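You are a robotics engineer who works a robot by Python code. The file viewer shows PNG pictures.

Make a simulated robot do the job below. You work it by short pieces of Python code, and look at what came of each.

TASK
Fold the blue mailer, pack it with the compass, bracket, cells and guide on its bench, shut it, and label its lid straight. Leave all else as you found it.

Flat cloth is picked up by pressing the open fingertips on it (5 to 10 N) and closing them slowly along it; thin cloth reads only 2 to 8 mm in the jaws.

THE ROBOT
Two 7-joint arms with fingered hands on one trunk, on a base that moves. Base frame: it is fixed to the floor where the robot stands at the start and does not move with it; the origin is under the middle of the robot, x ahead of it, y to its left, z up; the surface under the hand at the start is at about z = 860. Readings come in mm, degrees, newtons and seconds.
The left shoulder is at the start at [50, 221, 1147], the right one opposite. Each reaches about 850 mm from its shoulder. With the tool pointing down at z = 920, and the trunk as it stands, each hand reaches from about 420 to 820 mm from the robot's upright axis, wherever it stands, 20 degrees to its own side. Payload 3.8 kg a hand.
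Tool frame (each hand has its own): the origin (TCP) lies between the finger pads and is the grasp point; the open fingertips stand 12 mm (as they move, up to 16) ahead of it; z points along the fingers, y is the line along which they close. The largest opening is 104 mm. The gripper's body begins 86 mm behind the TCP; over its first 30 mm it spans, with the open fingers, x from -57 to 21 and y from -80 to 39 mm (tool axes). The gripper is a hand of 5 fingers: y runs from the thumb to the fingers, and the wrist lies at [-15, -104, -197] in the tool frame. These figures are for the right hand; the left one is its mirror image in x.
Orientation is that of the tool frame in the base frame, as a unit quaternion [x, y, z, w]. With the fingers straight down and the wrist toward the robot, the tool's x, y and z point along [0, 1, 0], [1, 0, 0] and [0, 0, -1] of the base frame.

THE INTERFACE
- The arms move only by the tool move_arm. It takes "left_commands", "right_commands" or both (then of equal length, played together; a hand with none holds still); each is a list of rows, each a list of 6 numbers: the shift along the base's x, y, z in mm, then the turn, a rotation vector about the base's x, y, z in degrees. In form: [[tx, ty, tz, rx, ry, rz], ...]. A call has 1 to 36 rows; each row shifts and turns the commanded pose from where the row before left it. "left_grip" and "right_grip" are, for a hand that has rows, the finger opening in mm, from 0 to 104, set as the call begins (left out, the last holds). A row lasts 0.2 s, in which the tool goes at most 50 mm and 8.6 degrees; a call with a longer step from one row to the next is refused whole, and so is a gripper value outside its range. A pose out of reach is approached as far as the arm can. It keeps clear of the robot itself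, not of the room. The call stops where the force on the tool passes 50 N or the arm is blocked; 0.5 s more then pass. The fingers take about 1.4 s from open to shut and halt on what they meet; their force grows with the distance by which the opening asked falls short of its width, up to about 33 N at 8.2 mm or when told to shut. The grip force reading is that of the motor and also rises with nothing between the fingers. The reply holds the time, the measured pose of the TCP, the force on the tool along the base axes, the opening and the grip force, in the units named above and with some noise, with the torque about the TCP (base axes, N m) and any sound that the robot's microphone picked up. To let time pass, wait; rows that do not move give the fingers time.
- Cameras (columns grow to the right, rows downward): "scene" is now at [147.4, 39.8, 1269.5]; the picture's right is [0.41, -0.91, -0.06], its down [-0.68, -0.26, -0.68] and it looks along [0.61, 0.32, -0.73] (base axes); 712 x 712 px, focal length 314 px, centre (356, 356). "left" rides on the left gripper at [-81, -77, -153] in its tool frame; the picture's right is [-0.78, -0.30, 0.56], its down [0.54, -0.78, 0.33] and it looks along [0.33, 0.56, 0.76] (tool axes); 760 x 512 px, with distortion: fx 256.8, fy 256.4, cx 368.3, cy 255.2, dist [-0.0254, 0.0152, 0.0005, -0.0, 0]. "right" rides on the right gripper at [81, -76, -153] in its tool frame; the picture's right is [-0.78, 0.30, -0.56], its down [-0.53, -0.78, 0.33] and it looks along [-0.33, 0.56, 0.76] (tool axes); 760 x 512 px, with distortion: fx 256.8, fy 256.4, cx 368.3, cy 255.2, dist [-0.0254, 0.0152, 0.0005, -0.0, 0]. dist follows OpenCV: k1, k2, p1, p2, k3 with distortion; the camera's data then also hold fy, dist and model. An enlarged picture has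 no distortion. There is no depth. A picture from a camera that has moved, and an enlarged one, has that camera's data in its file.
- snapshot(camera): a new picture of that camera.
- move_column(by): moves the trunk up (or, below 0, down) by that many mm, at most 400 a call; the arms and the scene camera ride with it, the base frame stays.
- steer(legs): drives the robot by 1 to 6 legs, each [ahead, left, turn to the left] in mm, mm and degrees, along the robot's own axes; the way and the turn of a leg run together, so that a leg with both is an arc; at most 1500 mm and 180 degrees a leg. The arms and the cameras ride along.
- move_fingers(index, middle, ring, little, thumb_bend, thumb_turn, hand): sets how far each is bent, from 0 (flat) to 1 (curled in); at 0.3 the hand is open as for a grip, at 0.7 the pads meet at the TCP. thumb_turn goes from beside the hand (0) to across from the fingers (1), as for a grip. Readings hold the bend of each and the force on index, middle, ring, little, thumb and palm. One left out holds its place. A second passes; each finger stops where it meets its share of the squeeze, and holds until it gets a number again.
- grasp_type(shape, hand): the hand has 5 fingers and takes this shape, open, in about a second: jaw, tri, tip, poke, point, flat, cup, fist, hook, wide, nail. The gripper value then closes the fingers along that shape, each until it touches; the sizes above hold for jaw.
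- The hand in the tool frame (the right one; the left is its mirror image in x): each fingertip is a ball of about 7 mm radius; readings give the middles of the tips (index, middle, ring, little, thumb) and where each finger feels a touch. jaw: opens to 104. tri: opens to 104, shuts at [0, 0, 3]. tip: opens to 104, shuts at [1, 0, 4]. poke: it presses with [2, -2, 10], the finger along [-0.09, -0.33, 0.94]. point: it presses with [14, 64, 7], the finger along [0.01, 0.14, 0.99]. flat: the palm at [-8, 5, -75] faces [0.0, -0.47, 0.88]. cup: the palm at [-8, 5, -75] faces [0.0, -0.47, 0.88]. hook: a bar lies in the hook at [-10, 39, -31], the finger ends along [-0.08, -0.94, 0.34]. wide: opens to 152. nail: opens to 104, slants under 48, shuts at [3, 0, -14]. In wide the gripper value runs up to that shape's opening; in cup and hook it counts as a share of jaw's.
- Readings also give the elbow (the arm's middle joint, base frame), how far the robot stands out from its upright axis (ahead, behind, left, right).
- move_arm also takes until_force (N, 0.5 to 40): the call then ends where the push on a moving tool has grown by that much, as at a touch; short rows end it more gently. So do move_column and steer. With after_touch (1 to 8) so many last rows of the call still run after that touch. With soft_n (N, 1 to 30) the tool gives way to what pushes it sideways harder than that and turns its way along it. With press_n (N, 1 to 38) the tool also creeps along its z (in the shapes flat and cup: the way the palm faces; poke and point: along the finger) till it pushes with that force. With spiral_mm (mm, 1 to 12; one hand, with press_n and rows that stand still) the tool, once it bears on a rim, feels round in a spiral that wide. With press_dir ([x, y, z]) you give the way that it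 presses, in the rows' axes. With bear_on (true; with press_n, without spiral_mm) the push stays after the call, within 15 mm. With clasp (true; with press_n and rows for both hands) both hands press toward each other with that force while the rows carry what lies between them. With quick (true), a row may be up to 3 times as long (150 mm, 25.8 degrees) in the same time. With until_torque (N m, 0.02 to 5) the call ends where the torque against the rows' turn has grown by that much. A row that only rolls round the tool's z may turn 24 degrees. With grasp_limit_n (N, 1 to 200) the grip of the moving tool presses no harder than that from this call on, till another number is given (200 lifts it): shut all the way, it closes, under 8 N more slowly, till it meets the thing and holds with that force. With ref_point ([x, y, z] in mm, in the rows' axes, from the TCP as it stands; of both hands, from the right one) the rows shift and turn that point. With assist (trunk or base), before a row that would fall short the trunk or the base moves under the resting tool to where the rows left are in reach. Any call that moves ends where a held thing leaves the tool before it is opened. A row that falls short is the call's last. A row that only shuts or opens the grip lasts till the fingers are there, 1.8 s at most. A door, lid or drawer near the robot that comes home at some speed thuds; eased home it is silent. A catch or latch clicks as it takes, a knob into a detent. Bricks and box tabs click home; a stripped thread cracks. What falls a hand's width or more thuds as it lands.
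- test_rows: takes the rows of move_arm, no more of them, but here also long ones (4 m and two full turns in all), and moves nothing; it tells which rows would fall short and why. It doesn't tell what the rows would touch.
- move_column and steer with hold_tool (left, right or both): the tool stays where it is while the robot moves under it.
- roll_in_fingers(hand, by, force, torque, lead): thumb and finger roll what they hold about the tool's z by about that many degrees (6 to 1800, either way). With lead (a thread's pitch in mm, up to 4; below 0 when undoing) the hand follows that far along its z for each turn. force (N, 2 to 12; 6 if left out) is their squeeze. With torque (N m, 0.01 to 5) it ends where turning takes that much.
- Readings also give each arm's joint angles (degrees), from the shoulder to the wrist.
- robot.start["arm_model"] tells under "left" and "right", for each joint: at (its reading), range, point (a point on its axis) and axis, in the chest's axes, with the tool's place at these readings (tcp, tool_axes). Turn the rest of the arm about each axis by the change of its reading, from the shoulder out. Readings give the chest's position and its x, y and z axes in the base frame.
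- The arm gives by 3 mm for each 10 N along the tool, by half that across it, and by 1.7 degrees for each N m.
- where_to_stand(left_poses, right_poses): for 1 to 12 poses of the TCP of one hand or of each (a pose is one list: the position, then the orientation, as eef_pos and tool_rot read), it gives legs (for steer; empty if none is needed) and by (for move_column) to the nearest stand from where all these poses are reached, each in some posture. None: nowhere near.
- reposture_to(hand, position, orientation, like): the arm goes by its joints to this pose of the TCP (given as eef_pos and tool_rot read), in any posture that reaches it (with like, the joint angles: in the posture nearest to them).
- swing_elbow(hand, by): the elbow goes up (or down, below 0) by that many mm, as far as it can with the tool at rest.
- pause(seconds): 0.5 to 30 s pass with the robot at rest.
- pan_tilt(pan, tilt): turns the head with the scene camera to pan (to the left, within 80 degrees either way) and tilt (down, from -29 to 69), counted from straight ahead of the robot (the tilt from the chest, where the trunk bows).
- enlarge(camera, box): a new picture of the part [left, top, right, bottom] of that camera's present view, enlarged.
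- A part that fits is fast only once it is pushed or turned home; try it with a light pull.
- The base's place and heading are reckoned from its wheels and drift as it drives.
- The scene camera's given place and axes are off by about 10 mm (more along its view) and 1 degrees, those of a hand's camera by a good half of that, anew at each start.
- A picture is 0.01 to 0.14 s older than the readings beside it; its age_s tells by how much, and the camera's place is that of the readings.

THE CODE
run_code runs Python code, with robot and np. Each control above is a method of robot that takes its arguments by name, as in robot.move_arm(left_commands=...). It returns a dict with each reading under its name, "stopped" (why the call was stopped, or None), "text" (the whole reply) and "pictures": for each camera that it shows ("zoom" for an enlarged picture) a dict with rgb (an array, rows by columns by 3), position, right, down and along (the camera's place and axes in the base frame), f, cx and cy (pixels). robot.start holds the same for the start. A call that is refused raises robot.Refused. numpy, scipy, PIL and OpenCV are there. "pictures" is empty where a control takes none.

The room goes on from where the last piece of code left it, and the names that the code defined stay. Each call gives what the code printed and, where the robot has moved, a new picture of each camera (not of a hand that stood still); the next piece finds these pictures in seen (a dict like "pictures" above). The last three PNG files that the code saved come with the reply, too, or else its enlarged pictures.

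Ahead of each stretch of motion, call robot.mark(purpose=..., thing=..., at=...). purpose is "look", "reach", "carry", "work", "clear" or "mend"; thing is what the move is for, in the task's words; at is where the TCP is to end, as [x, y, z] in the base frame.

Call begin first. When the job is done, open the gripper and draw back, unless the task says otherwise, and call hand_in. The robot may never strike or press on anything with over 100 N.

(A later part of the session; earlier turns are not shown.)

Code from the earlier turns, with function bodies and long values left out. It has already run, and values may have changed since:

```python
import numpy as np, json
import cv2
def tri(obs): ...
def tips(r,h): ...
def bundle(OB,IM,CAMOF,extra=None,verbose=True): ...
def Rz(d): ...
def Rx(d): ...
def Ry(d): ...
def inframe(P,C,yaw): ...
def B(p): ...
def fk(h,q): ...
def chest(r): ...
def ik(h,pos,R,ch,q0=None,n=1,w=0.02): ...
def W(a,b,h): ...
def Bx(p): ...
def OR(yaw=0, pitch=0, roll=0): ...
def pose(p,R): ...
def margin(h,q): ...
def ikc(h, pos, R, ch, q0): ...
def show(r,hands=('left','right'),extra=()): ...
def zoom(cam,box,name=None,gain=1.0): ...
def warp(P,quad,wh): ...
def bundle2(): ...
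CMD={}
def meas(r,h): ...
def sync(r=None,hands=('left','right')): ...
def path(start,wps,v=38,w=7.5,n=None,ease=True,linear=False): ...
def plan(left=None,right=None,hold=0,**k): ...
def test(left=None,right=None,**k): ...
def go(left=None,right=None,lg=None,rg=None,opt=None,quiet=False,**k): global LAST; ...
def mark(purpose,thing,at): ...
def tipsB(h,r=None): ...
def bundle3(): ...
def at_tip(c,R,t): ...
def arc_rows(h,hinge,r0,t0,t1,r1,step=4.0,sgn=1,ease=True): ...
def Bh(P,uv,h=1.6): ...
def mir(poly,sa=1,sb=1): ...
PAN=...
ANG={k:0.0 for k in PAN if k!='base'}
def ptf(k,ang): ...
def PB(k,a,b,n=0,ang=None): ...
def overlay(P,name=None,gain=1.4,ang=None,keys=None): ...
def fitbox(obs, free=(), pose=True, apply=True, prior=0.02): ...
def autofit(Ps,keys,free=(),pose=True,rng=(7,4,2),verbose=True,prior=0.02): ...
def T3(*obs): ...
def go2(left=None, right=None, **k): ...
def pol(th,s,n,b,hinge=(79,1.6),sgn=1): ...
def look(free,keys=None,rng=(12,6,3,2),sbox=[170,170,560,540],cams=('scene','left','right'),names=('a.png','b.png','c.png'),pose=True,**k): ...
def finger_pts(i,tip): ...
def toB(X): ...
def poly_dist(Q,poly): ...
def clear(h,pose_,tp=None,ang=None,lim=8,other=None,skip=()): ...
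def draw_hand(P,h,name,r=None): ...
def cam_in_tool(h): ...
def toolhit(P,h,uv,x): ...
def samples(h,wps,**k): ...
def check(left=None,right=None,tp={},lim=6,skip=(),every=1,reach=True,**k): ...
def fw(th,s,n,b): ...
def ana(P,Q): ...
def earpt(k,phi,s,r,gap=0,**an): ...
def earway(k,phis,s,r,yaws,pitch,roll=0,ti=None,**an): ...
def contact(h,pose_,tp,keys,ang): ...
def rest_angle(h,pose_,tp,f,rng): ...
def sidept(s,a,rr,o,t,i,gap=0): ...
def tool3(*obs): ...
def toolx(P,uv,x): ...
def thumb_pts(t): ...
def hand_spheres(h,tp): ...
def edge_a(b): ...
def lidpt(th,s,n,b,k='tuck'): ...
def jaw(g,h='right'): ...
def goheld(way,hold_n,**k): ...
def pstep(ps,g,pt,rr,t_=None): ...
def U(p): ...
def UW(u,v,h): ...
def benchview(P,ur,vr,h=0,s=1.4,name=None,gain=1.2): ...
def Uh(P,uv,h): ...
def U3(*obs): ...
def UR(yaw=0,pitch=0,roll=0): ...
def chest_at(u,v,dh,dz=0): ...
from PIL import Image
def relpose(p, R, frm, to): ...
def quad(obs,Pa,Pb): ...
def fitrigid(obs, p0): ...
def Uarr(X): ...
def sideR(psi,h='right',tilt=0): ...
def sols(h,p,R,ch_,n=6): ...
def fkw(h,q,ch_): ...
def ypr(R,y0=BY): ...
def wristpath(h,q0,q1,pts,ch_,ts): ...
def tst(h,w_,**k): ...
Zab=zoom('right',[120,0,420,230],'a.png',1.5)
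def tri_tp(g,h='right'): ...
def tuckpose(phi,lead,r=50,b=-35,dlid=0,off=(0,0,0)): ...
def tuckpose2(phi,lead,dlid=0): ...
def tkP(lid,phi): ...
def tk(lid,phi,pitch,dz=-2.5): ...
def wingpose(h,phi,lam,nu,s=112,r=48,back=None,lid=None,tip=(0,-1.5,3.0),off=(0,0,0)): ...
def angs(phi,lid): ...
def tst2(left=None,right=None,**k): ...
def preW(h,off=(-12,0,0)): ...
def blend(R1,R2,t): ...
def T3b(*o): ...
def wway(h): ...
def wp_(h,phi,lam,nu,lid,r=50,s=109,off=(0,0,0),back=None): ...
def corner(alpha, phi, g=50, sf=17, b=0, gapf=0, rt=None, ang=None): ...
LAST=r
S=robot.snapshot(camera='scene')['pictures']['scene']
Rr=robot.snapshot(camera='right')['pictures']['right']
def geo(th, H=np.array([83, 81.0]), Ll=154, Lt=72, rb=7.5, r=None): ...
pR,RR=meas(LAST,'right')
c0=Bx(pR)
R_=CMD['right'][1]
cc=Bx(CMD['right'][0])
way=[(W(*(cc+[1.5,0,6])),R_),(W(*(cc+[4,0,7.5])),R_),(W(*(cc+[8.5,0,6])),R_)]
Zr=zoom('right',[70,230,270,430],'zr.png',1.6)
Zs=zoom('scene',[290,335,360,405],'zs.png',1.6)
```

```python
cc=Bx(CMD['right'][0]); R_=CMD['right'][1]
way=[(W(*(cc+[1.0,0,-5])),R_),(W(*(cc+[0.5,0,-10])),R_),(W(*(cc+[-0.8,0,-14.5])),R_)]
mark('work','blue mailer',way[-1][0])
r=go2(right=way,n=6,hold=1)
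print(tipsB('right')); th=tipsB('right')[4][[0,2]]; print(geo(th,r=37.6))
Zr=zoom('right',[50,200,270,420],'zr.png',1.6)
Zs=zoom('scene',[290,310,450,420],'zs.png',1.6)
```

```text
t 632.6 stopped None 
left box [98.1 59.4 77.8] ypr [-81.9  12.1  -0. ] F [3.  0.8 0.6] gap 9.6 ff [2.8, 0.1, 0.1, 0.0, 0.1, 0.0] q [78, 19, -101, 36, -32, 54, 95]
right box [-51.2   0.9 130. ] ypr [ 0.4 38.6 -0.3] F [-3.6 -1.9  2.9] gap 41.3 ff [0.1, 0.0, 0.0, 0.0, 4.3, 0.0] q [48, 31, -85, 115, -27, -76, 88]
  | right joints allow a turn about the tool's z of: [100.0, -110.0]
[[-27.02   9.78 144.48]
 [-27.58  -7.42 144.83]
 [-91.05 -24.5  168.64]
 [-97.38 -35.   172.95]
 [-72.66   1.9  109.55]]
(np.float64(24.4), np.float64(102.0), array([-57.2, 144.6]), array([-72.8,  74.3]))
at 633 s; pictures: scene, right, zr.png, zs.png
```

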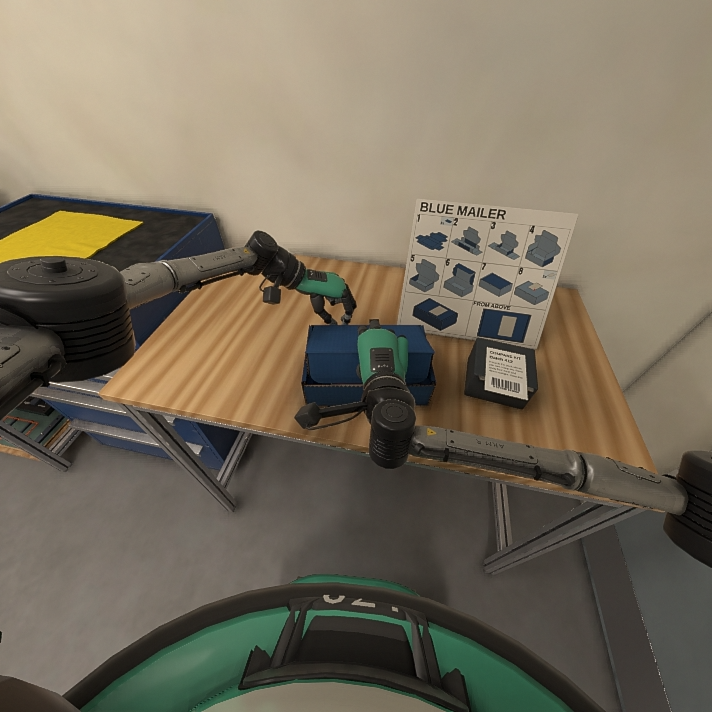

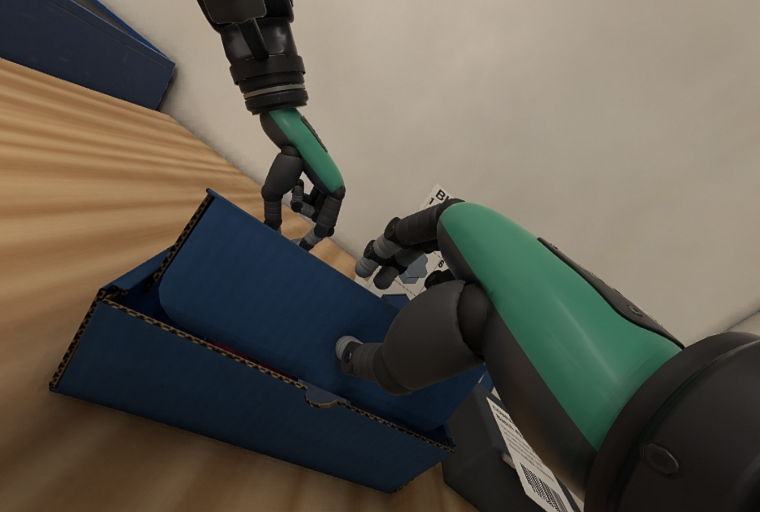

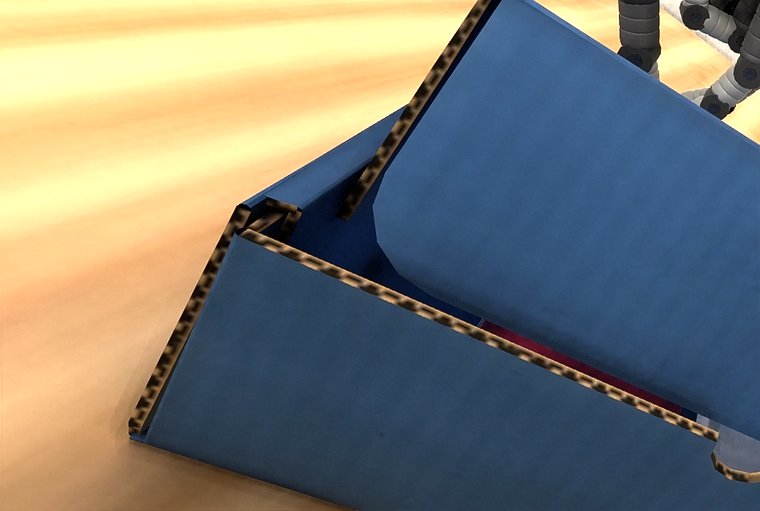

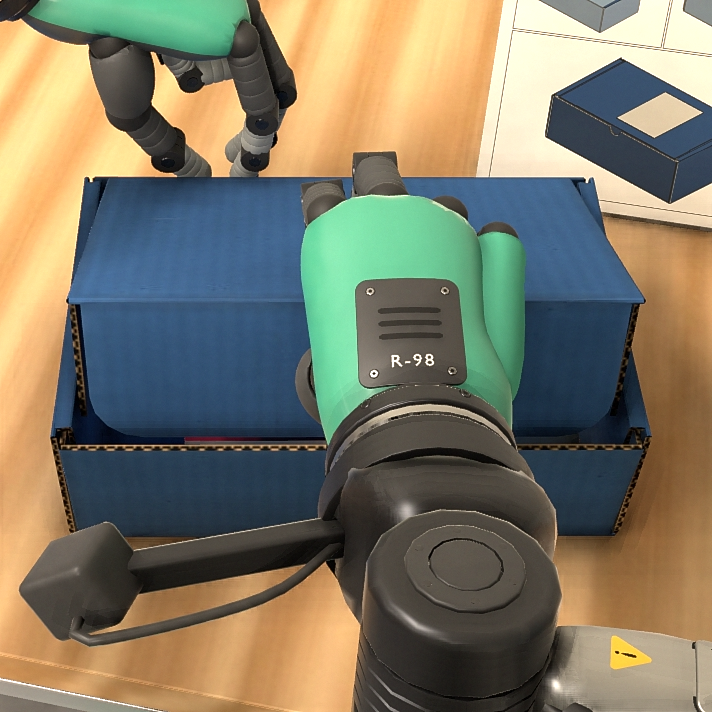

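```python
tpn=np.array([(p-meas(LAST,'right')[0])@meas(LAST,'right')[1] for p in tips(LAST,'right')]); print(np.round(tpn,1))
fm=(tpn[0]+tpn[1])/2; fm[0]=0
def onlid(al,s,pitch,gap=0,H=(83,81.),b=0):
    al=np.radians(al); n=8.5+gap
    c=(H[0]-s*np.cos(al)+n*np.sin(al),b,H[1]+s*np.sin(al)+n*np.cos(al))
    return at_tip(c,OR(0,pitch,0),fm)
cc=Bx(CMD['right'][0]); R_=CMD['right'][1]
way=[(W(*(cc+[-1.8,0,-7])),R_),(W(*(cc+[-4,0,-13.5])),R_),onlid(16.5,125,31),onlid(13,126,22),onlid(9,127,14),onlid(4,128,9)]
for p,R in way+[onlid(0,128,6)]:
    print(np.round(Bx(p),1),'fing',np.round(Bx(p+R@fm),1),'thumb',np.round(Bx(p+R@tpn[4]),1))
print(tst('right',way+[onlid(0,128,6)]))
```

```text
[[  8.7  28.    3.8]
 [ -8.5  27.7   3.2]
 [-25.5  -7.1 -55. ]
 [-36.   -9.4 -62.3]
 [  1.1 -29.5   2.6]]
[-51.7  -0.  124.6] fing [-27.9   0.  139.4] thumb [-73.    1.1 103.9]
[-53.9   0.  118.1] fing [-30.1   0.  132.9] thumb [-75.2   1.1  97.4]
[-60.1  -0.  113.3] fing [-34.4  -0.  124.7] thumb [-84.1   1.1  95.9]
[-65.    0.  110.4] fing [-37.9   0.  117.6] thumb [-91.4   1.1  97. ]
[-69.   -0.  105.9] fing [-41.1  -0.  109.3] thumb [-97.    1.1  96.3]
[-72.1  -0.   97.5] fing [-44.1  -0.   98.4] thumb [-100.9    1.1   90.3]
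[-73.1   0.   90.1] fing [-45.    0.   89.5] thumb [-102.1    1.1   84.4]
(6, 'OK')
at 633 s; pictures: scene
```

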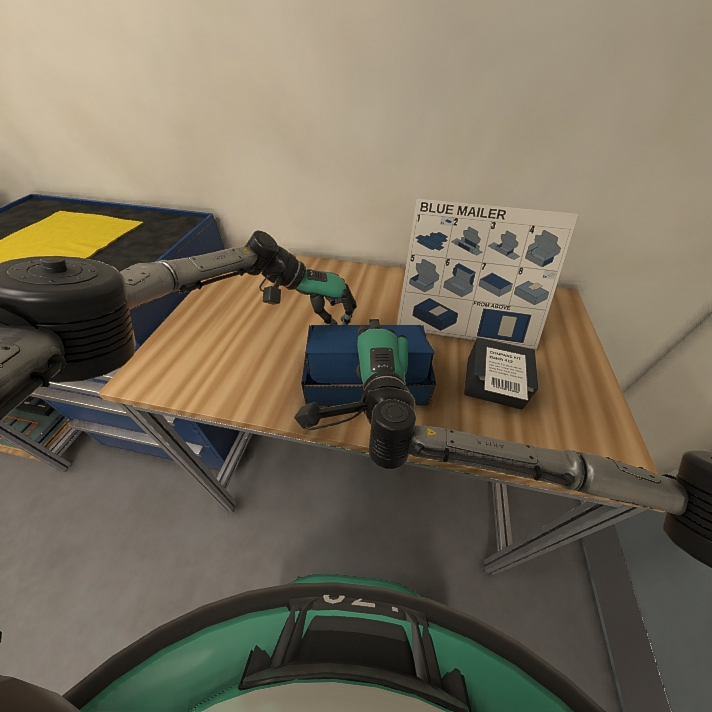

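```python
w=way[:5]
mark('work','blue mailer',w[-1][0])
r=go2(right=w,n=14,hold=1)
print(tipsB('right'))
Zr=zoom('right',[0,130,480,512],'zr.png',1.6)
Zs=zoom('scene',[290,290,460,420],'zs.png',1.6)
```

```text
t 636.0 stopped None 
left box [98.  59.6 77.5] ypr [-81.9  12.1  -0. ] F [0.7 0.7 0.1] gap 9.5 ff [0.1, 0.0, 0.0, 0.0, 0.0, 0.1] q [78, 19, -101, 36, -32, 54, 95]
right box [-66.6   1.  104.6] ypr [ 0.3 14.   0. ] F [ 1.4 -0.   3. ] gap 42.8 ff [0.0, 3.3, 0.0, 0.0, 0.1, 0.0] q [50, 30, -77, 114, 6, -80, 74]
  | right joints allow a turn about the tool's z of: [70.0, -240.0]
[[-38.59   9.86 107.67]
 [-39.06  -8.05 108.25]
 [-86.69 -24.57 156.26]
 [-90.63 -35.09 162.79]
 [-94.64   2.    94.96]]
at 636 s; pictures: scene, right, zr.png, zs.png
```

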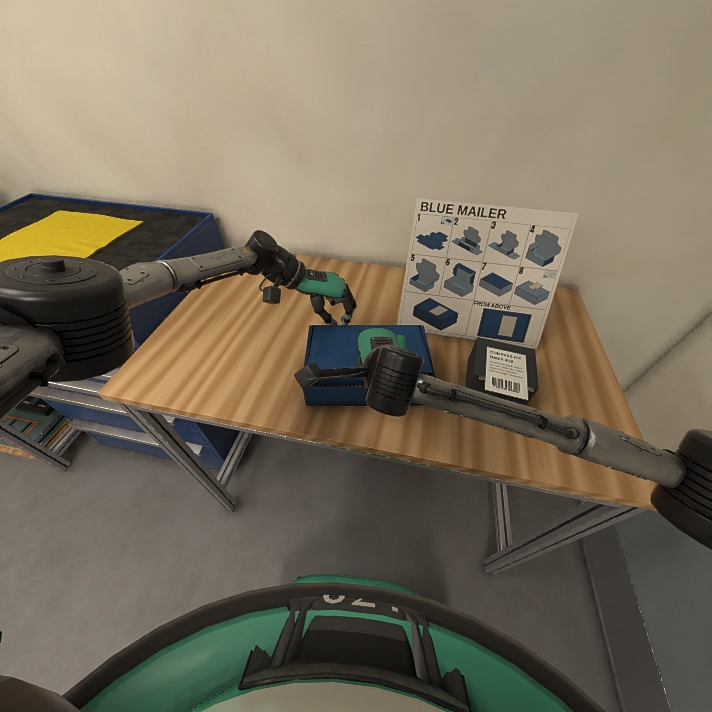

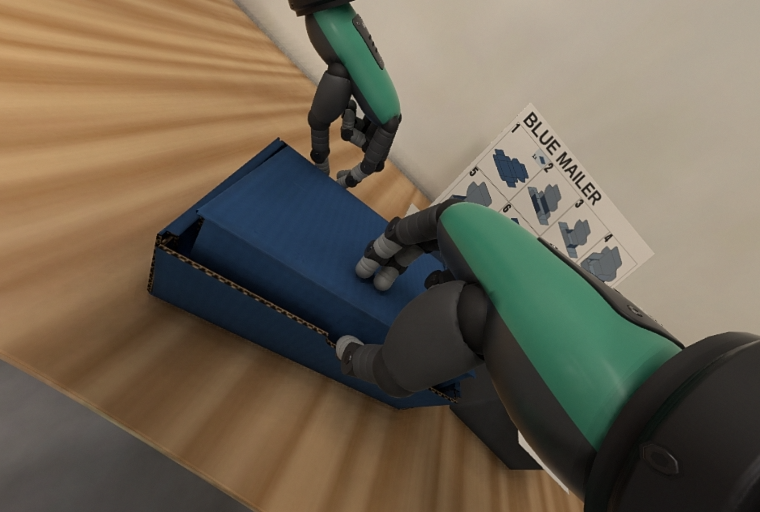

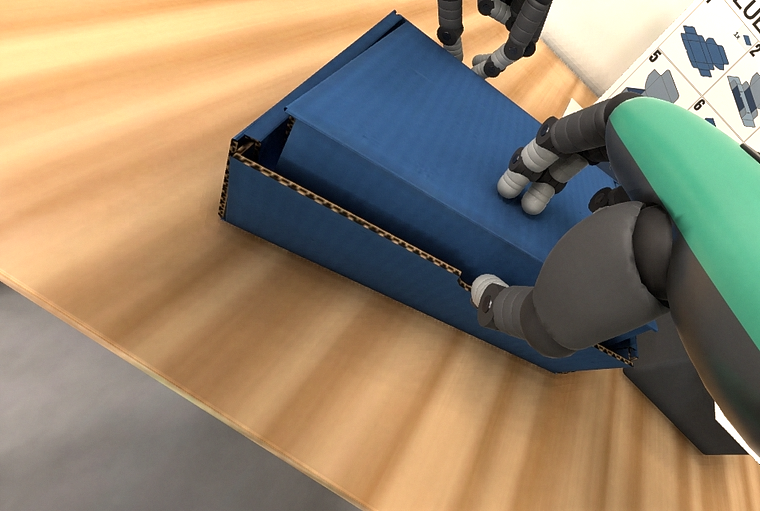

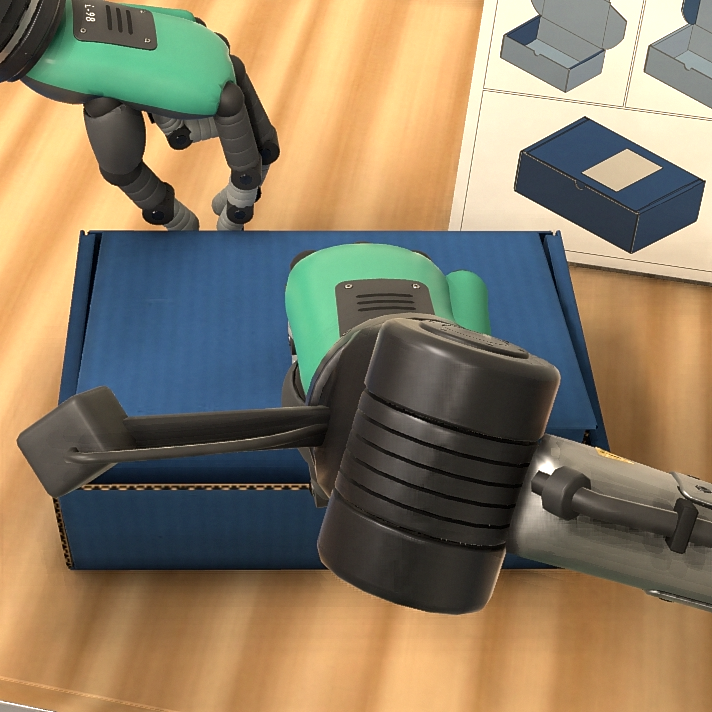

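```python
w=[onlid(5,127,12,b=0),onlid(1.5,127,10),onlid(-2.5,127,10)]
mark('work','blue mailer',w[-1][0])
r=go2(right=w,n=10,opt=dict(until_force=6))
print(tipsB('right'))
Zr=zoom('right',[0,100,480,480],'zr.png',1.6)
Zs=zoom('scene',[290,290,460,420],'zs.png',1.6)
```

```text
t 638.8 stopped stopped in row 10 (right hand): the force on the tool changed by as much as was asked; the commanded pose now lies on the row's line, as far along as the tool got 
left box [97.7 59.4 77.7] ypr [-81.9  12.1  -0.2] F [-0.1 -0.4  0.3] gap 9.5 ff [0.3, 0.1, 0.0, 0.0, 0.1, 0.0] q [78, 19, -101, 36, -32, 54, 95]
right box [-72.5   0.6  83.8] ypr [-0.1  9.7 -0.2] F [-1.1 -0.5  1.4] gap 42.7 ff [0.0, 1.9, 0.1, 0.0, 0.0, 0.0] q [49, 28, -76, 111, 9, -80, 73]
  | right joints allow a turn about the tool's z of: [60.0, -230.0]
  | stopped in row 10 (right hand): the force on the tool changed by as much as was asked; the commanded pose now lies on the row's line, as far along as the tool got
[[ -44.28    9.25   84.75]
 [ -44.81   -8.04   84.64]
 [ -88.92  -24.6   136.91]
 [ -92.45  -35.06  143.76]
 [-101.18    1.78   76.25]]
at 639 s; pictures: scene, right, zr.png, zs.png
```

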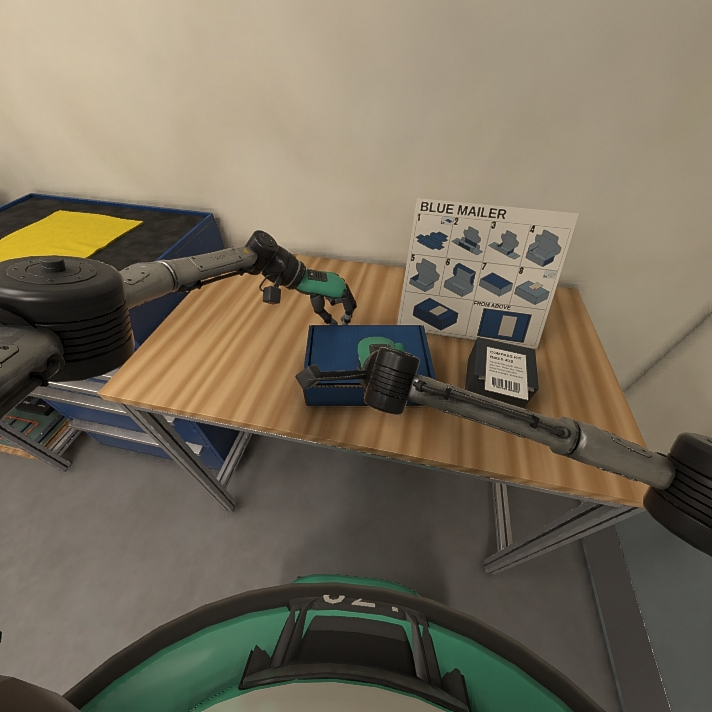

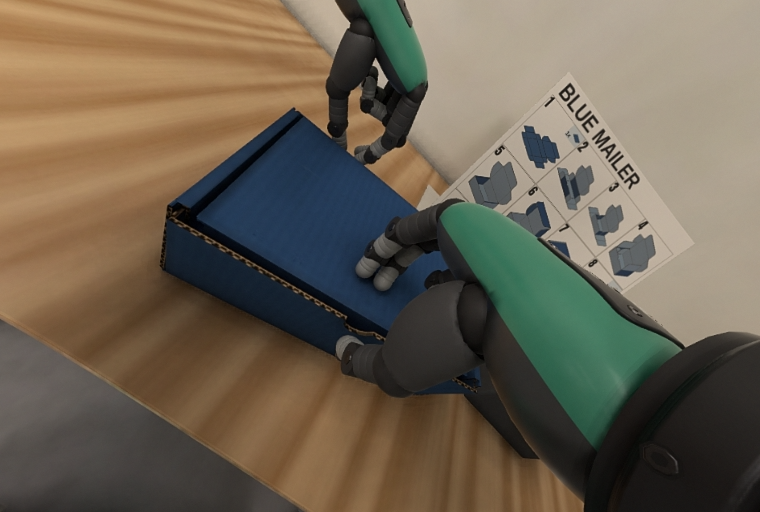

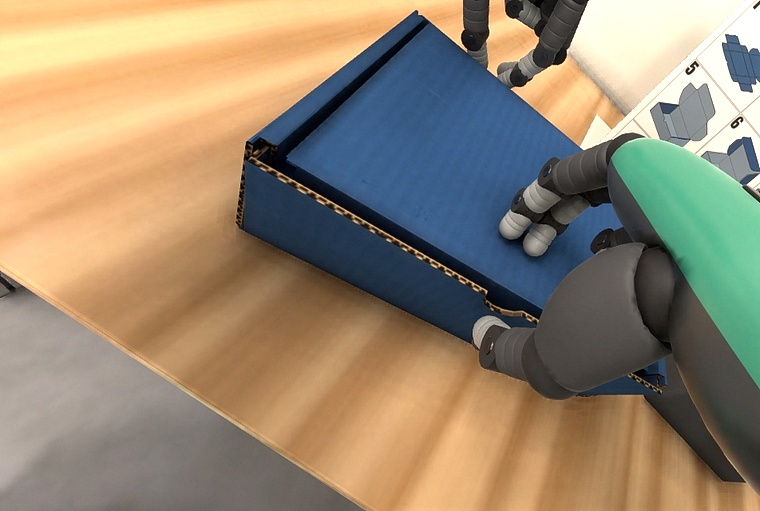

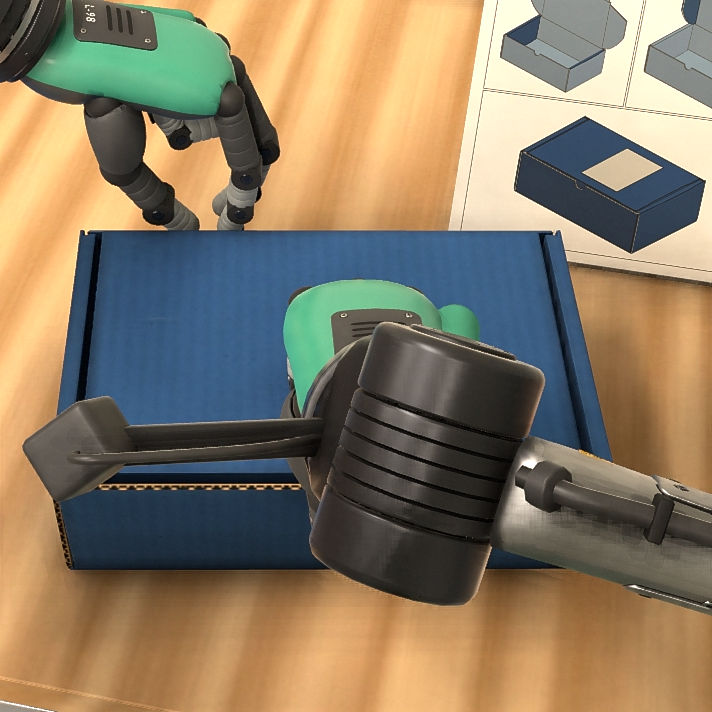

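```python
cc=Bx(CMD['right'][0]); R_=CMD['right'][1]
w=[(W(*(cc+[0,0,6])),R_),(W(*(cc+[-1,0,16])),R_)]
mark('clear','blue mailer',w[-1][0])
r=go2(right=w,n=5,hold=1)
print(tipsB('right'))
Zr=zoom('right',[0,100,480,480],'zr.png',1.6)
Zs=zoom('scene',[290,290,460,420],'zs.png',1.6)
Zl=zoom('scene',[455,325,555,425],'zl.png',1.2)
```

```text
t 640.2 stopped None 
left box [98.  59.4 77.7] ypr [-81.9  12.1  -0.2] F [ 0.1 -0.5 -0.5] gap 9.5 ff [0.0, 0.0, 0.1, 0.1, 0.0, 0.1] q [78, 19, -101, 36, -32, 54, 95]
right box [-72.2   0.2  97.9] ypr [ 0.   9.7 -0. ] F [ 0.5 -0.6 -0.4] gap 43.0 ff [0.0, 0.0, 0.0, 0.0, 0.1, 0.1] q [50, 29, -75, 113, 10, -81, 72]
  | right joints allow a turn about the tool's z of: [50.0, -230.0]
[[ -43.92    8.93   98.85]
 [ -44.04   -8.27   98.42]
 [ -88.37  -25.27  150.93]
 [ -91.86  -35.77  157.75]
 [-100.8     1.32   90.39]]
at 640 s; pictures: scene, right, zr.png, zs.png, zl.png
```

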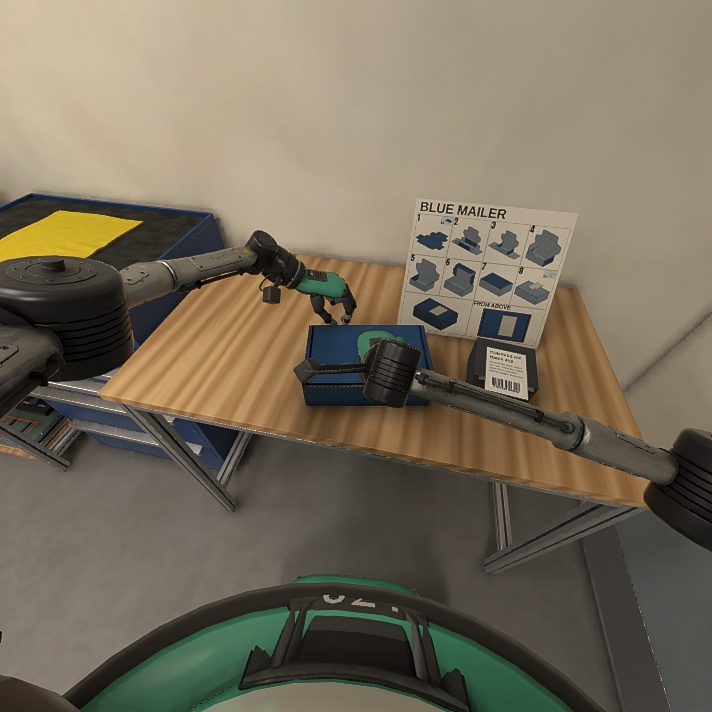

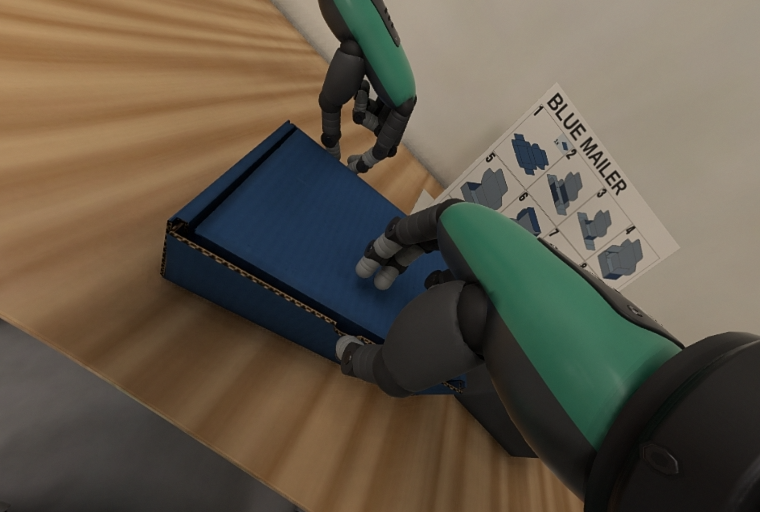

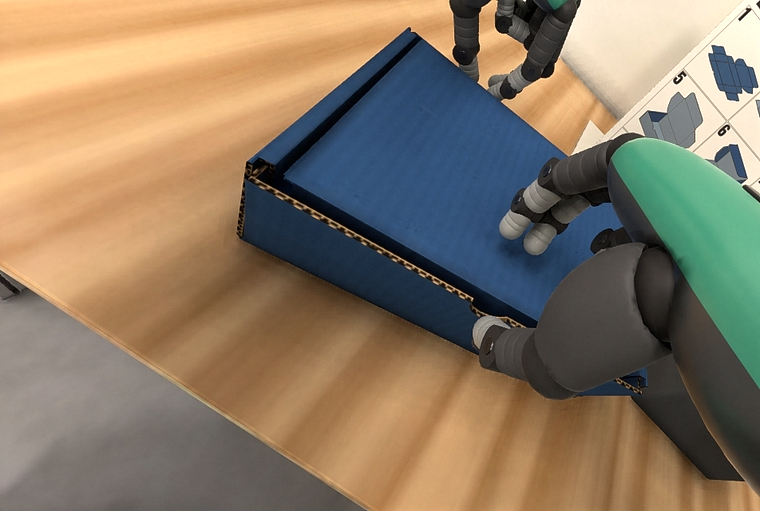

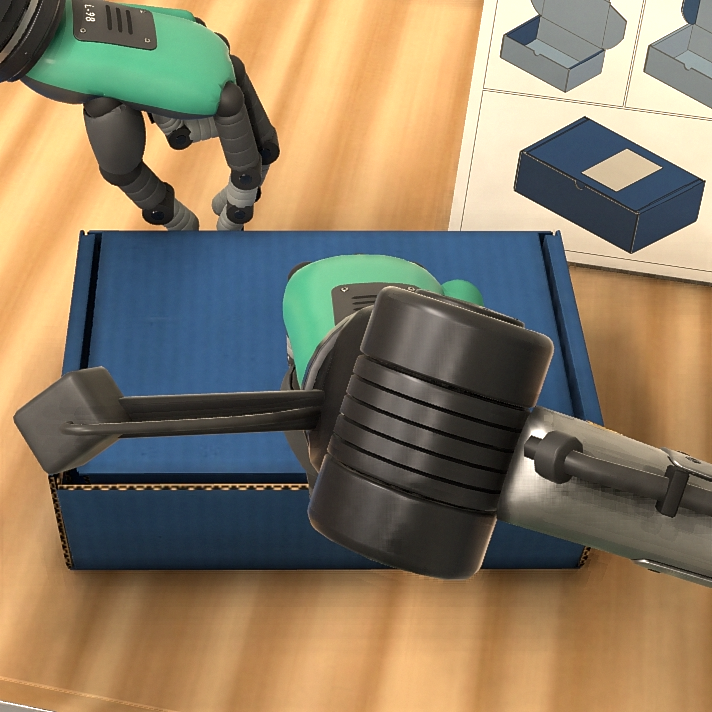

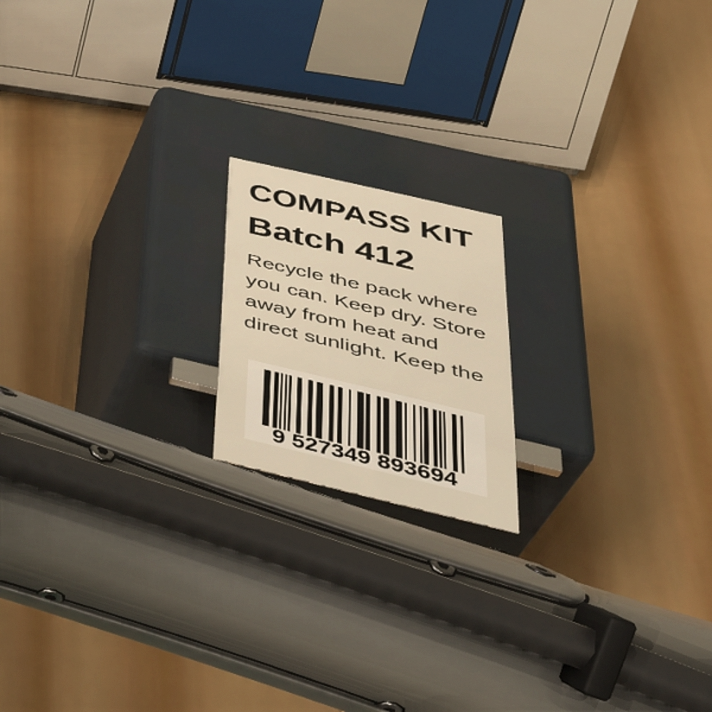

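```python
Za=zoom('scene',[468,292,542,350],'za.png',1.3)
Zb=zoom('scene',[400,255,570,350],'zb.png',1.3)
Image.fromarray(np.clip(Zab['rgb']*1.3,0,255).astype(np.uint8)).save('zc.png')
print(Za['rgb'].shape,Zab['rgb'].shape)
```

```text
(712, 712, 3) (511, 760, 3)
at 640 s; pictures: za.png, zb.png, zc.png
```

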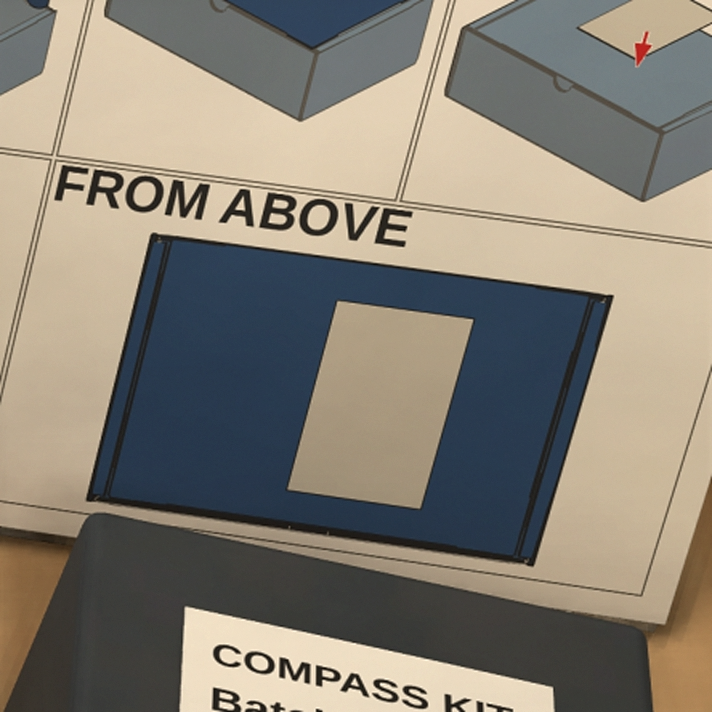

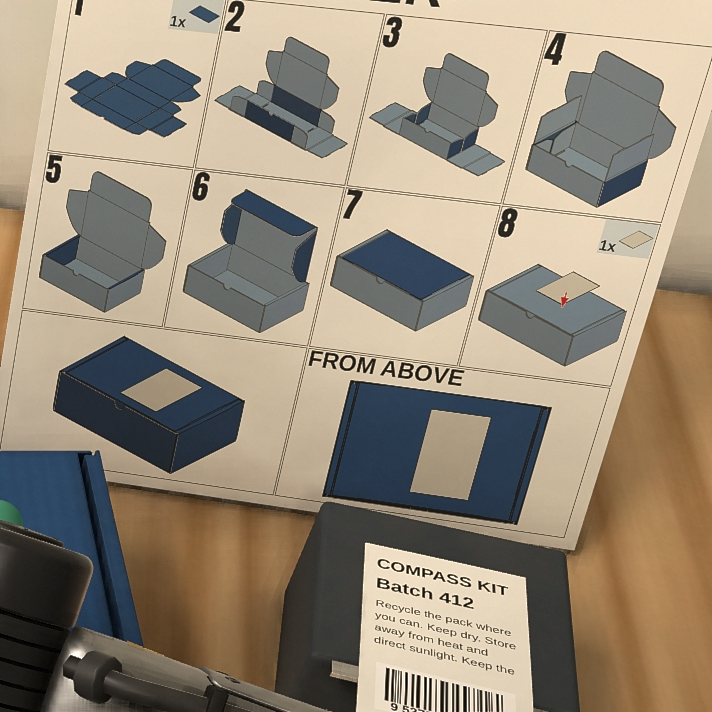

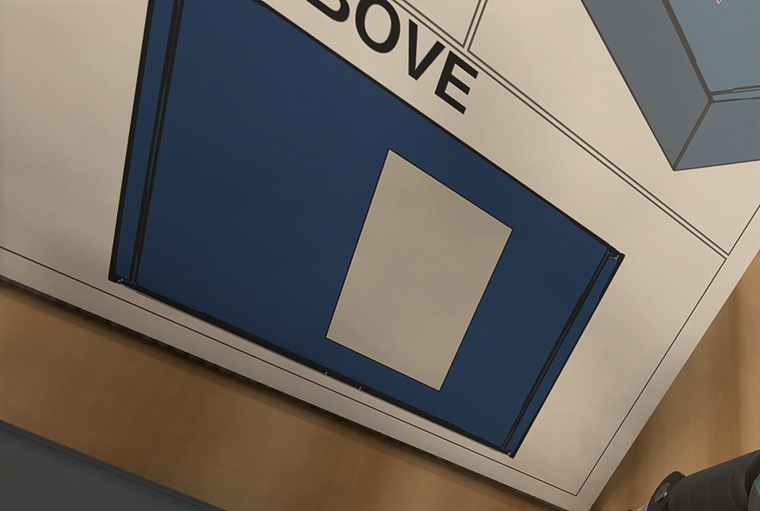

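```python
src=np.float32([[152,233],[614,295],[533,565],[87,499]])
BW,BD=251.,161.
dst=np.float32([[BD/2,BW/2],[BD/2,-BW/2],[-BD/2,-BW/2],[-BD/2,BW/2]])
H=cv2.getPerspectiveTransform(src,dst)
pts=np.float32([[336,300],[474,319],[422,510],[287,490],[290,527],[328,533],[171,238],[589,295],[515,555],[110,497]])
q=cv2.perspectiveTransform(pts[None],H)[0]; print(np.round(q,1)); print('centre',q[:4].mean(0))
# real box top
Zs=zoom('scene',[290,290,460,420],'zs.png',1.6)
for n,uv,h in [('back-left wall',(81,231),83),('back-right wall',(563,231),83),('lid back-left',(102,232),81),('lid back-right',(541,232),81),('lid front-left',(79,473),78),('front-left top',(49,475),83)]:
    print(n,Bh(Zs,uv,h))
```

```text
[[  56.6   18.2]
 [  56.5  -57. ]
 [ -57.7  -58.2]
 [ -57.6   17.2]
 [ -79.3   10.2]
 [ -79.5  -11.3]
 [  79.1  114.6]
 [  78.6 -112.7]
 [ -76.2 -114.4]
 [ -77.2  113. ]]
centre [ -0.55 -19.94]
back-left wall [ 80.1 125.   83. ]
back-right wall [  80.7 -128.5   83. ]
lid back-left [ 81.5 114.3  81. ]
lid back-right [  82.1 -117.4   81. ]
lid front-left [-73.8 112.8  78. ]
front-left top [-78.7 125.1  83. ]
at 640 s; pictures: zs.png
```

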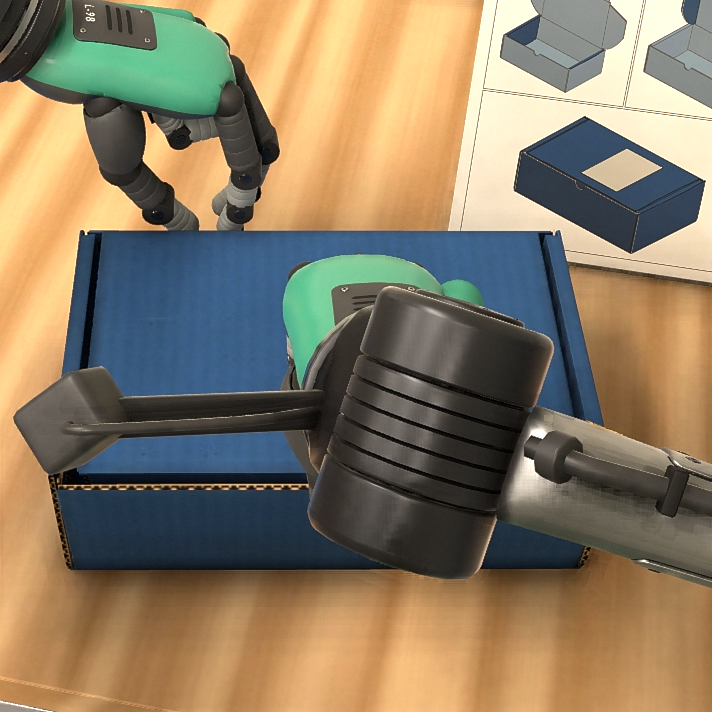

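```python
Zl=zoom('scene',[455,325,555,425],'zl.png',1.2)
for n,uv in [('far-left',(229,156)),('far-right',(502,215)),('near-right',(519,533)),('bar left front',(169,377)),('bar right front',(561,466)),('bar right back',(561,446))]:
    print(n,Uh(Zl,uv,76.5),Bh(Zl,uv,76.5))
ch=chest(LAST)
for yaw,pitch in [(-5.7,70),(-5.7,78),(10,75),(25,75)]:
    print('pick',yaw,pitch,sols('right',UW(125,-398,77),UR(yaw,pitch,0),ch))
    print('   put',sols('right',W(-44,-21,105),OR(yaw+5.7,pitch,0),ch))
```

```text
(h, pose_, tp=None, ang=None, lim=8, other=None, skip=())
far-left [ 233.6 -371.5   76.5] [  20.9 -252.7   76.5]
far-right [ 226.3 -447.4   76.5] [  -2.5 -325.3   76.5]
near-right [ 111.8 -435.2   76.5] [-111.8 -288.8   76.5]
bar left front [ 144.7 -349.8   76.5] [ -61.3 -212.4   76.5]
bar right front [ 136.2 -449.4   76.5] [ -90.9 -307.9   76.5]
bar right back [ 143.1 -450.4   76.5] [ -84.4 -310.4   76.5]
pick -5.7 70 [([-13, 32, -28, 100, 73, 55, -52], 44)]
   put [([6, 19, -52, 94, 76, 51, -65], 42)]
pick -5.7 78 [([-12, 27, -27, 92, 60, 60, -43], 50)]
   put [([8, 17, -53, 87, 64, 57, -54], 40)]
pick 10 75 [([-10, 42, -33, 95, 61, 56, -29], 49), ([-15, -14, 22, 95, 138, -46, -143], 9)]
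   put [([9, 26, -51, 92, 58, 44, -38], 49)]
pick 25 75 [([-4, 50, -37, 90, 51, 56, -9], 54), ([-11, -6, 24, 90, 130, -56, -127], 17)]
   put [([13, 31, -51, 89, 39, 39, -10], 54), ([-7, -7, -5, 89, 128, -44, -132], 16)]
at 640 s; pictures: zl.png
```

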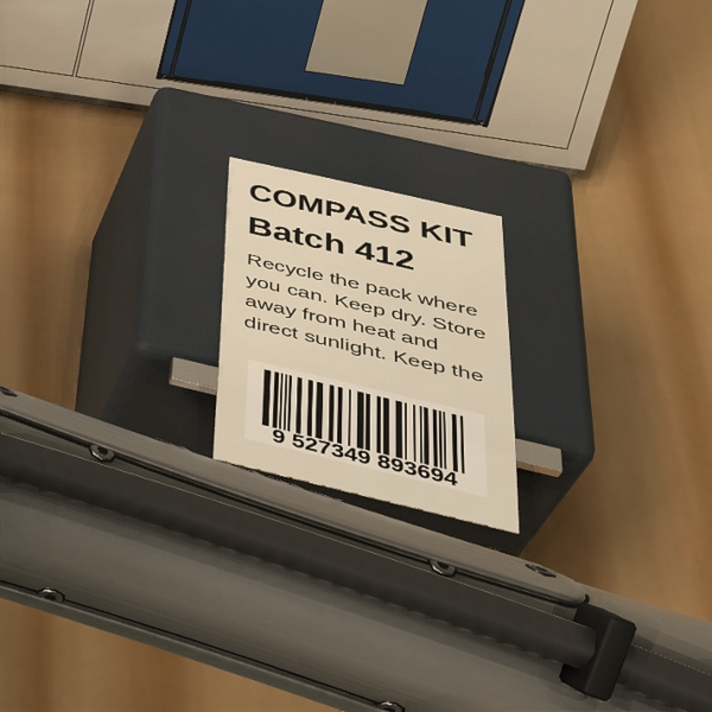

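```python
ANG.update(lid=91,tuck=92)
sync()
LY=-5.8; dL=np.array([np.cos(np.radians(LY)),np.sin(np.radians(LY)),0])
NL=np.array([115.7,-397.7,76.5])
def lab(s,dh=0,pitch=80,dv=0):
    R=UR(LY,pitch,0); return (UW(*(NL+dL*s+[0,dv,dh]))-R@np.array([0,-0.4,3.5]),R)
pre=lab(-28)
ch=chest(LAST); q0=np.array(LAST['right_joint angles'],float)
e,q1,m=ikc('right',*pre,ch,np.array([-12,27,-27,92,60,60,-43.])); print(e,q1,m,U(CMD['right'][0]),U(pre[0]))
wp=wristpath('right',q0,q1,[CMD['right'][0],UW(95,-190,150),UW(100,-270,170),UW(90,-350,140),pre[0]],ch,np.linspace(0,1,9)[1:])
```

```text
0.0 [-17.  28. -27.  95.  56.  65. -42.] 49 [  88.6 -144.4   97.9] [  84.5 -394.5   77.5]
0.12 [  91.9 -163.3  128.7] [26. 15.  4.] [ 44.  40. -65. 121.  16. -63.  58.]
0.25 [  95.4 -189.5  149.7] [37. 23.  4.] [ 35.  50. -55. 124.  22. -45.  43.]
0.38 [  99.  -226.6  163.2] [48. 32. -2.] [ 25.  59. -46. 126.  27. -26.  29.]
0.5 [ 100.9 -269.1  169.4] [ 60.  39. -13.] [ 14.  67. -38. 125.  33.  -8.  15.]
0.62 [  97.2 -311.6  159.3] [ 70.  43. -25.] [  1.  73. -31. 122.  39.  10.   1.]
0.75 [  91.  -349.3  139.6] [ 7. 68. 17.] [-26.  36. -11. 116.  44.  28. -14.]
0.88 [  87.3 -375.7  113.3] [ 3. 75.  8.] [-24.  34. -19. 107.  50.  47. -28.]
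1.0 [  84.5 -394.5   77.5] [-4. 80. -2.] [-17.  28. -27.  95.  56.  65. -42.]
at 640 s; pictures: none, as the robot has not moved
```

```python
Rc=CMD['right'][1]
way=[(UW(88,-165,135),blend(Rc,pre[1],0.12)),(UW(92,-250,150),blend(Rc,pre[1],0.5)),(UW(90,-345,115),blend(Rc,pre[1],0.87)),pre]
print(tst2(right=way+[lab(11)]))
q=q0.copy()
for p,R in samples('right',way+[lab(11),lab(-20,10),(W(-60,-150,130),OR(-10,76,0)),(W(-44,-21,115),OR(0,73,0))]):
    e,q,m=ikc('right',p,R,ch,q); print(U(p),ypr(R),e,q,m)
```

```text
(13, 'OK')
[  88.2 -153.8  119.9] [12. 14. -1.] 0.0 [ 25.  19. -51. 117.  -8. -83.  50.] 27
[  88.1 -171.4  137.6] [10. 20. -2.] 0.0 [ 15.  16. -45. 122. -20. -79.  44.] 22
[  89.  -191.5  143.6] [ 9. 27. -2.] 0.0 [  8.  17. -43. 125. -28. -73.  45.] 19
[  90.3 -213.2  147.6] [ 8. 34. -3.] 0.0 [  3.  21. -42. 127. -36. -66.  49.] 17
[  91.5 -235.8  149.6] [ 7. 41. -4.] 0.0 [ -1.  25. -41. 128. -45. -61.  57.] 16
[  92.1 -258.7  149.5] [ 6. 47. -4.] 0.0 [ -4.  29. -40. 128. -56. -57.  68.] 16
[  92.2 -282.3  144. ] [ 4. 54. -5.] 0.0 [ -7.  34. -41. 125. -69. -56.  82.] 19
[  91.7 -306.9  134.1] [ 3. 61. -5.] 0.0 [ -7.  38. -43. 121. -81. -59.  96.] 23
[  90.7 -332.3  121.5] [ 1. 68. -4.] 0.0 [ -6.  41. -45. 114. -91. -65. 109.] 30
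[  88.2 -360.3  104. ] [-1. 74. -3.] 0.0 [ -5.  43. -48. 107. -98. -71. 120.] 37
[  84.2 -389.8   79.3] [-4. 79. -1.] 0.0 [  -4.   42.  -49.   97. -104.  -78.  129.] 37
[ 113.2 -398.6   77.5] [-6. 80.  0.] 0.0 [   0.   41.  -50.   92. -103.  -77.  132.] 38
[ 100.5 -397.9   83.4] [-6. 80.  0.] 0.0 [  -2.   42.  -49.   95. -104.  -78.  131.] 37
[  95.5 -381.8   97. ] [-4. 79. -0.] 0.0 [  -3.   43.  -49.  100. -103.  -76.  128.] 39
[ 110.8 -351.2  113.1] [-1. 78. -0.] 0.0 [   1.   42.  -51.  102. -100.  -72.  125.] 42
[ 127.2 -315.   126.1] [ 1. 77. -0.] 0.0 [  6.  39. -53. 102. -98. -68. 121.] 42
[ 132.6 -281.3  130. ] [ 3. 76. -0.] 0.0 [  9.  36. -55. 102. -96. -66. 118.] 42
[ 131.6 -248.4  129.5] [ 6. 75. -0.] 0.0 [ 11.  34. -58. 101. -96. -65. 117.] 43
[ 128.9 -213.8  126.8] [ 9. 74. -0.] 0.0 [ 14.  31. -61.  99. -95. -63. 116.] 45
[ 124.1 -177.7  120.3] [11. 73. -0.] 0.0 [ 16.  27. -65.  96. -95. -63. 115.] 48
[ 120.7 -159.1  115. ] [12. 73.  0.] 0.0 [ 18.  25. -66.  94. -95. -63. 115.] 48
at 640 s; pictures: scene
```

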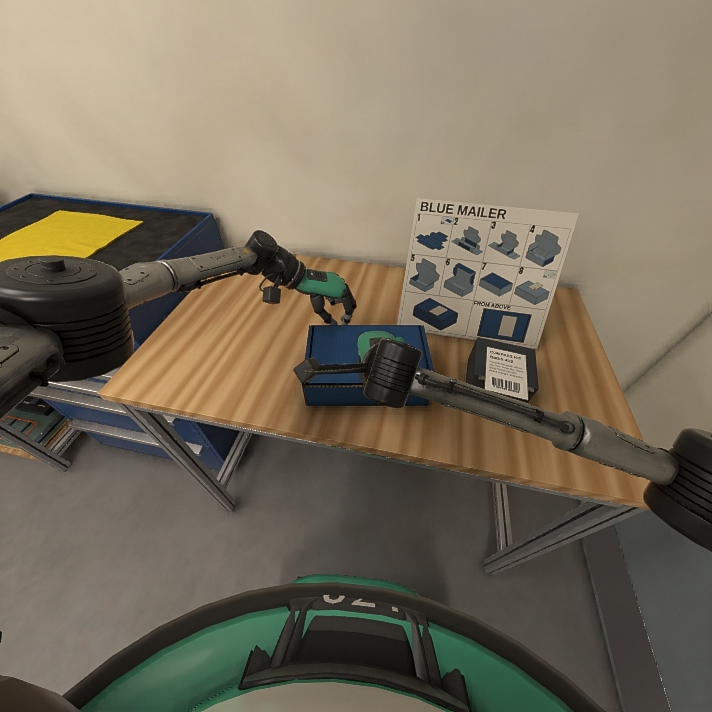

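```python
wayL=[(W(103,72,108),OR(-82,12,0)),(W(85,75,132),OR(-79,8,0)),(W(58,55,132),OR(-75,3,0))]
check(left=wayL,right=way,tp={'right':tri_tp(28),'left':tri_tp(8,'left')},lim=8)
nm,Q,rad=hand_spheres('right',tri_tp(26))
def dispclear(pose,tp):
    nm,Q,rad=hand_spheres('right',tp); X=Uarr(pose[0]+Q@pose[1].T); out=[]
    for n,x,q in zip(nm,X,rad):
        db=np.hypot(max(-4-x[0],0),max(x[2],0))-q   # bench
        y=x-NL; s=y@dL; t=-y[0]*dL[1]+y[1]*dL[0]
        dd=np.linalg.norm([max(25-s,s-140,0),max(abs(t)-60,0),max(x[2]-76,0)])-q
        out.append((db,dd,n))
    return [(round(o[0]),o[2]) for o in [min(out)]]+[(round(o[1]),o[2]) for o in [min(out,key=lambda o:o[1])]]
for ps in samples('right',way)+[lab(11)]: print(U(ps[0]),dispclear(ps,tri_tp(26)))
print(dispclear(lab(11),tri_tp(0)))
```

```text
0 left [100.  62.  83.] ['back:idxT 4', 'back:thD 6', 'lid:idxT 5', 'lid:thD 6']
12 rows: every row is in reach
[  88.2 -153.6  119.5] [(104, 'thT'), (169, 'lit1')]
[  88.1 -170.8  137.3] [(119, 'thT'), (166, 'lit1')]
[  88.9 -190.3  143.3] [(123, 'thT'), (158, 'lit1')]
[  90.2 -211.5  147.3] [(125, 'thT'), (143, 'midT')]
[  91.4 -233.5  149.5] [(125, 'thD'), (128, 'midT')]
[  92.1 -255.9  149.8] [(122, 'thD'), (112, 'thT')]
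[  92.2 -279.   145.1] [(114, 'thD'), (94, 'thT')]
[  91.9 -302.9  135.9] [(102, 'thD'), (75, 'thT')]
[  90.9 -327.6  123.9] [(87, 'thD'), (60, 'thT')]
[  89.4 -353.2  110.3] [(71, 'thD'), (52, 'thT')]
[  86.4 -380.5   89.6] [(49, 'thM'), (49, 'thT')]
[  84.5 -394.5   77.5] [(36, 'thM'), (46, 'idxT')]
[ 123.3 -398.5   77.5] [(18, 'cam'), (10, 'thT')]
[(18, 'cam'), (7, 'idxT')]
at 640 s; pictures: scene
```

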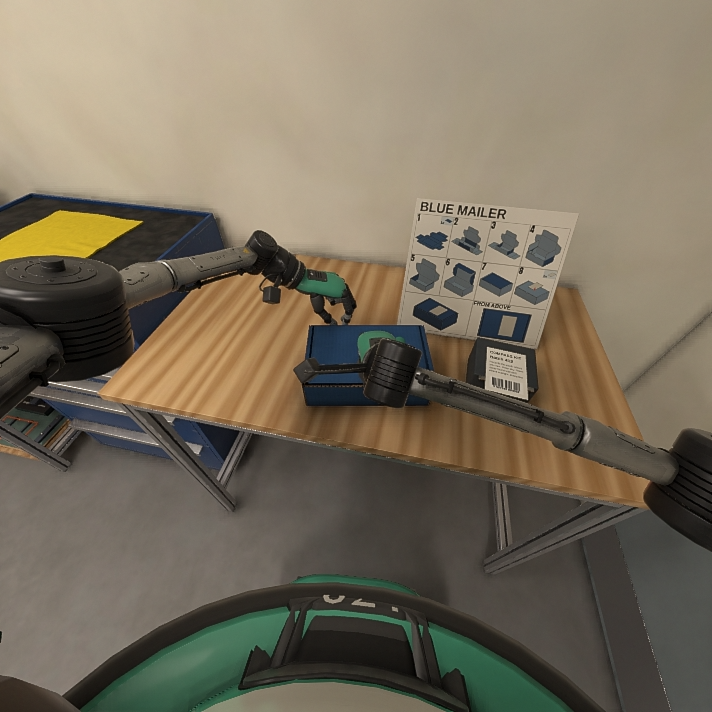

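```python
mark('reach','label',pre[0])
r=go2(left=wayL,right=way,rg=26,n=14)
print(U(r['right_eef_pos']),ypr(meas(r,'right')[1]),[U(p) for p in tips(r,'right')[[0,1,4]]])
Zr=zoom('right',[200,100,560,400],'zr.png',1.3)
Zl=zoom('scene',[455,325,575,445],'zl.png',1.2)
Zs=zoom('scene',[290,290,460,420],'zs.png',1.6)
```

```text
t 643.7 stopped None 
left box [ 58.1  54.5 131.9] ypr [-75.1   3.5   0.3] F [-0.2 -0.6 -0.1] gap 9.5 ff [0.0, 0.0, 0.1, 0.0, 0.0, 0.0] q [95, 30, -116, 69, -44, 39, 125]
right box [-131.  -243.3   77.6] ypr [-19.3  79.9   1.3] F [ 0.3 -0.  -0.3] gap 25.9 ff [0.0, 0.0, 0.0, 0.0, 0.1, 0.0] q [31, 50, -96, 96, -81, -102, 130]
  | left joints allow a turn about the tool's z of: [40.0, -30.0]
  | right joints allow a turn about the tool's z of: [80.0, -260.0]
[  83.3 -394.9   77.6] [-7. 80.  1.] [array([  91.5, -386.8,   96.9]), array([  89.4, -404.3,   97.1]), array([  82.9, -394.8,   56.8])]
at 644 s; pictures: scene, right, left, zr.png, zl.png, zs.png
```

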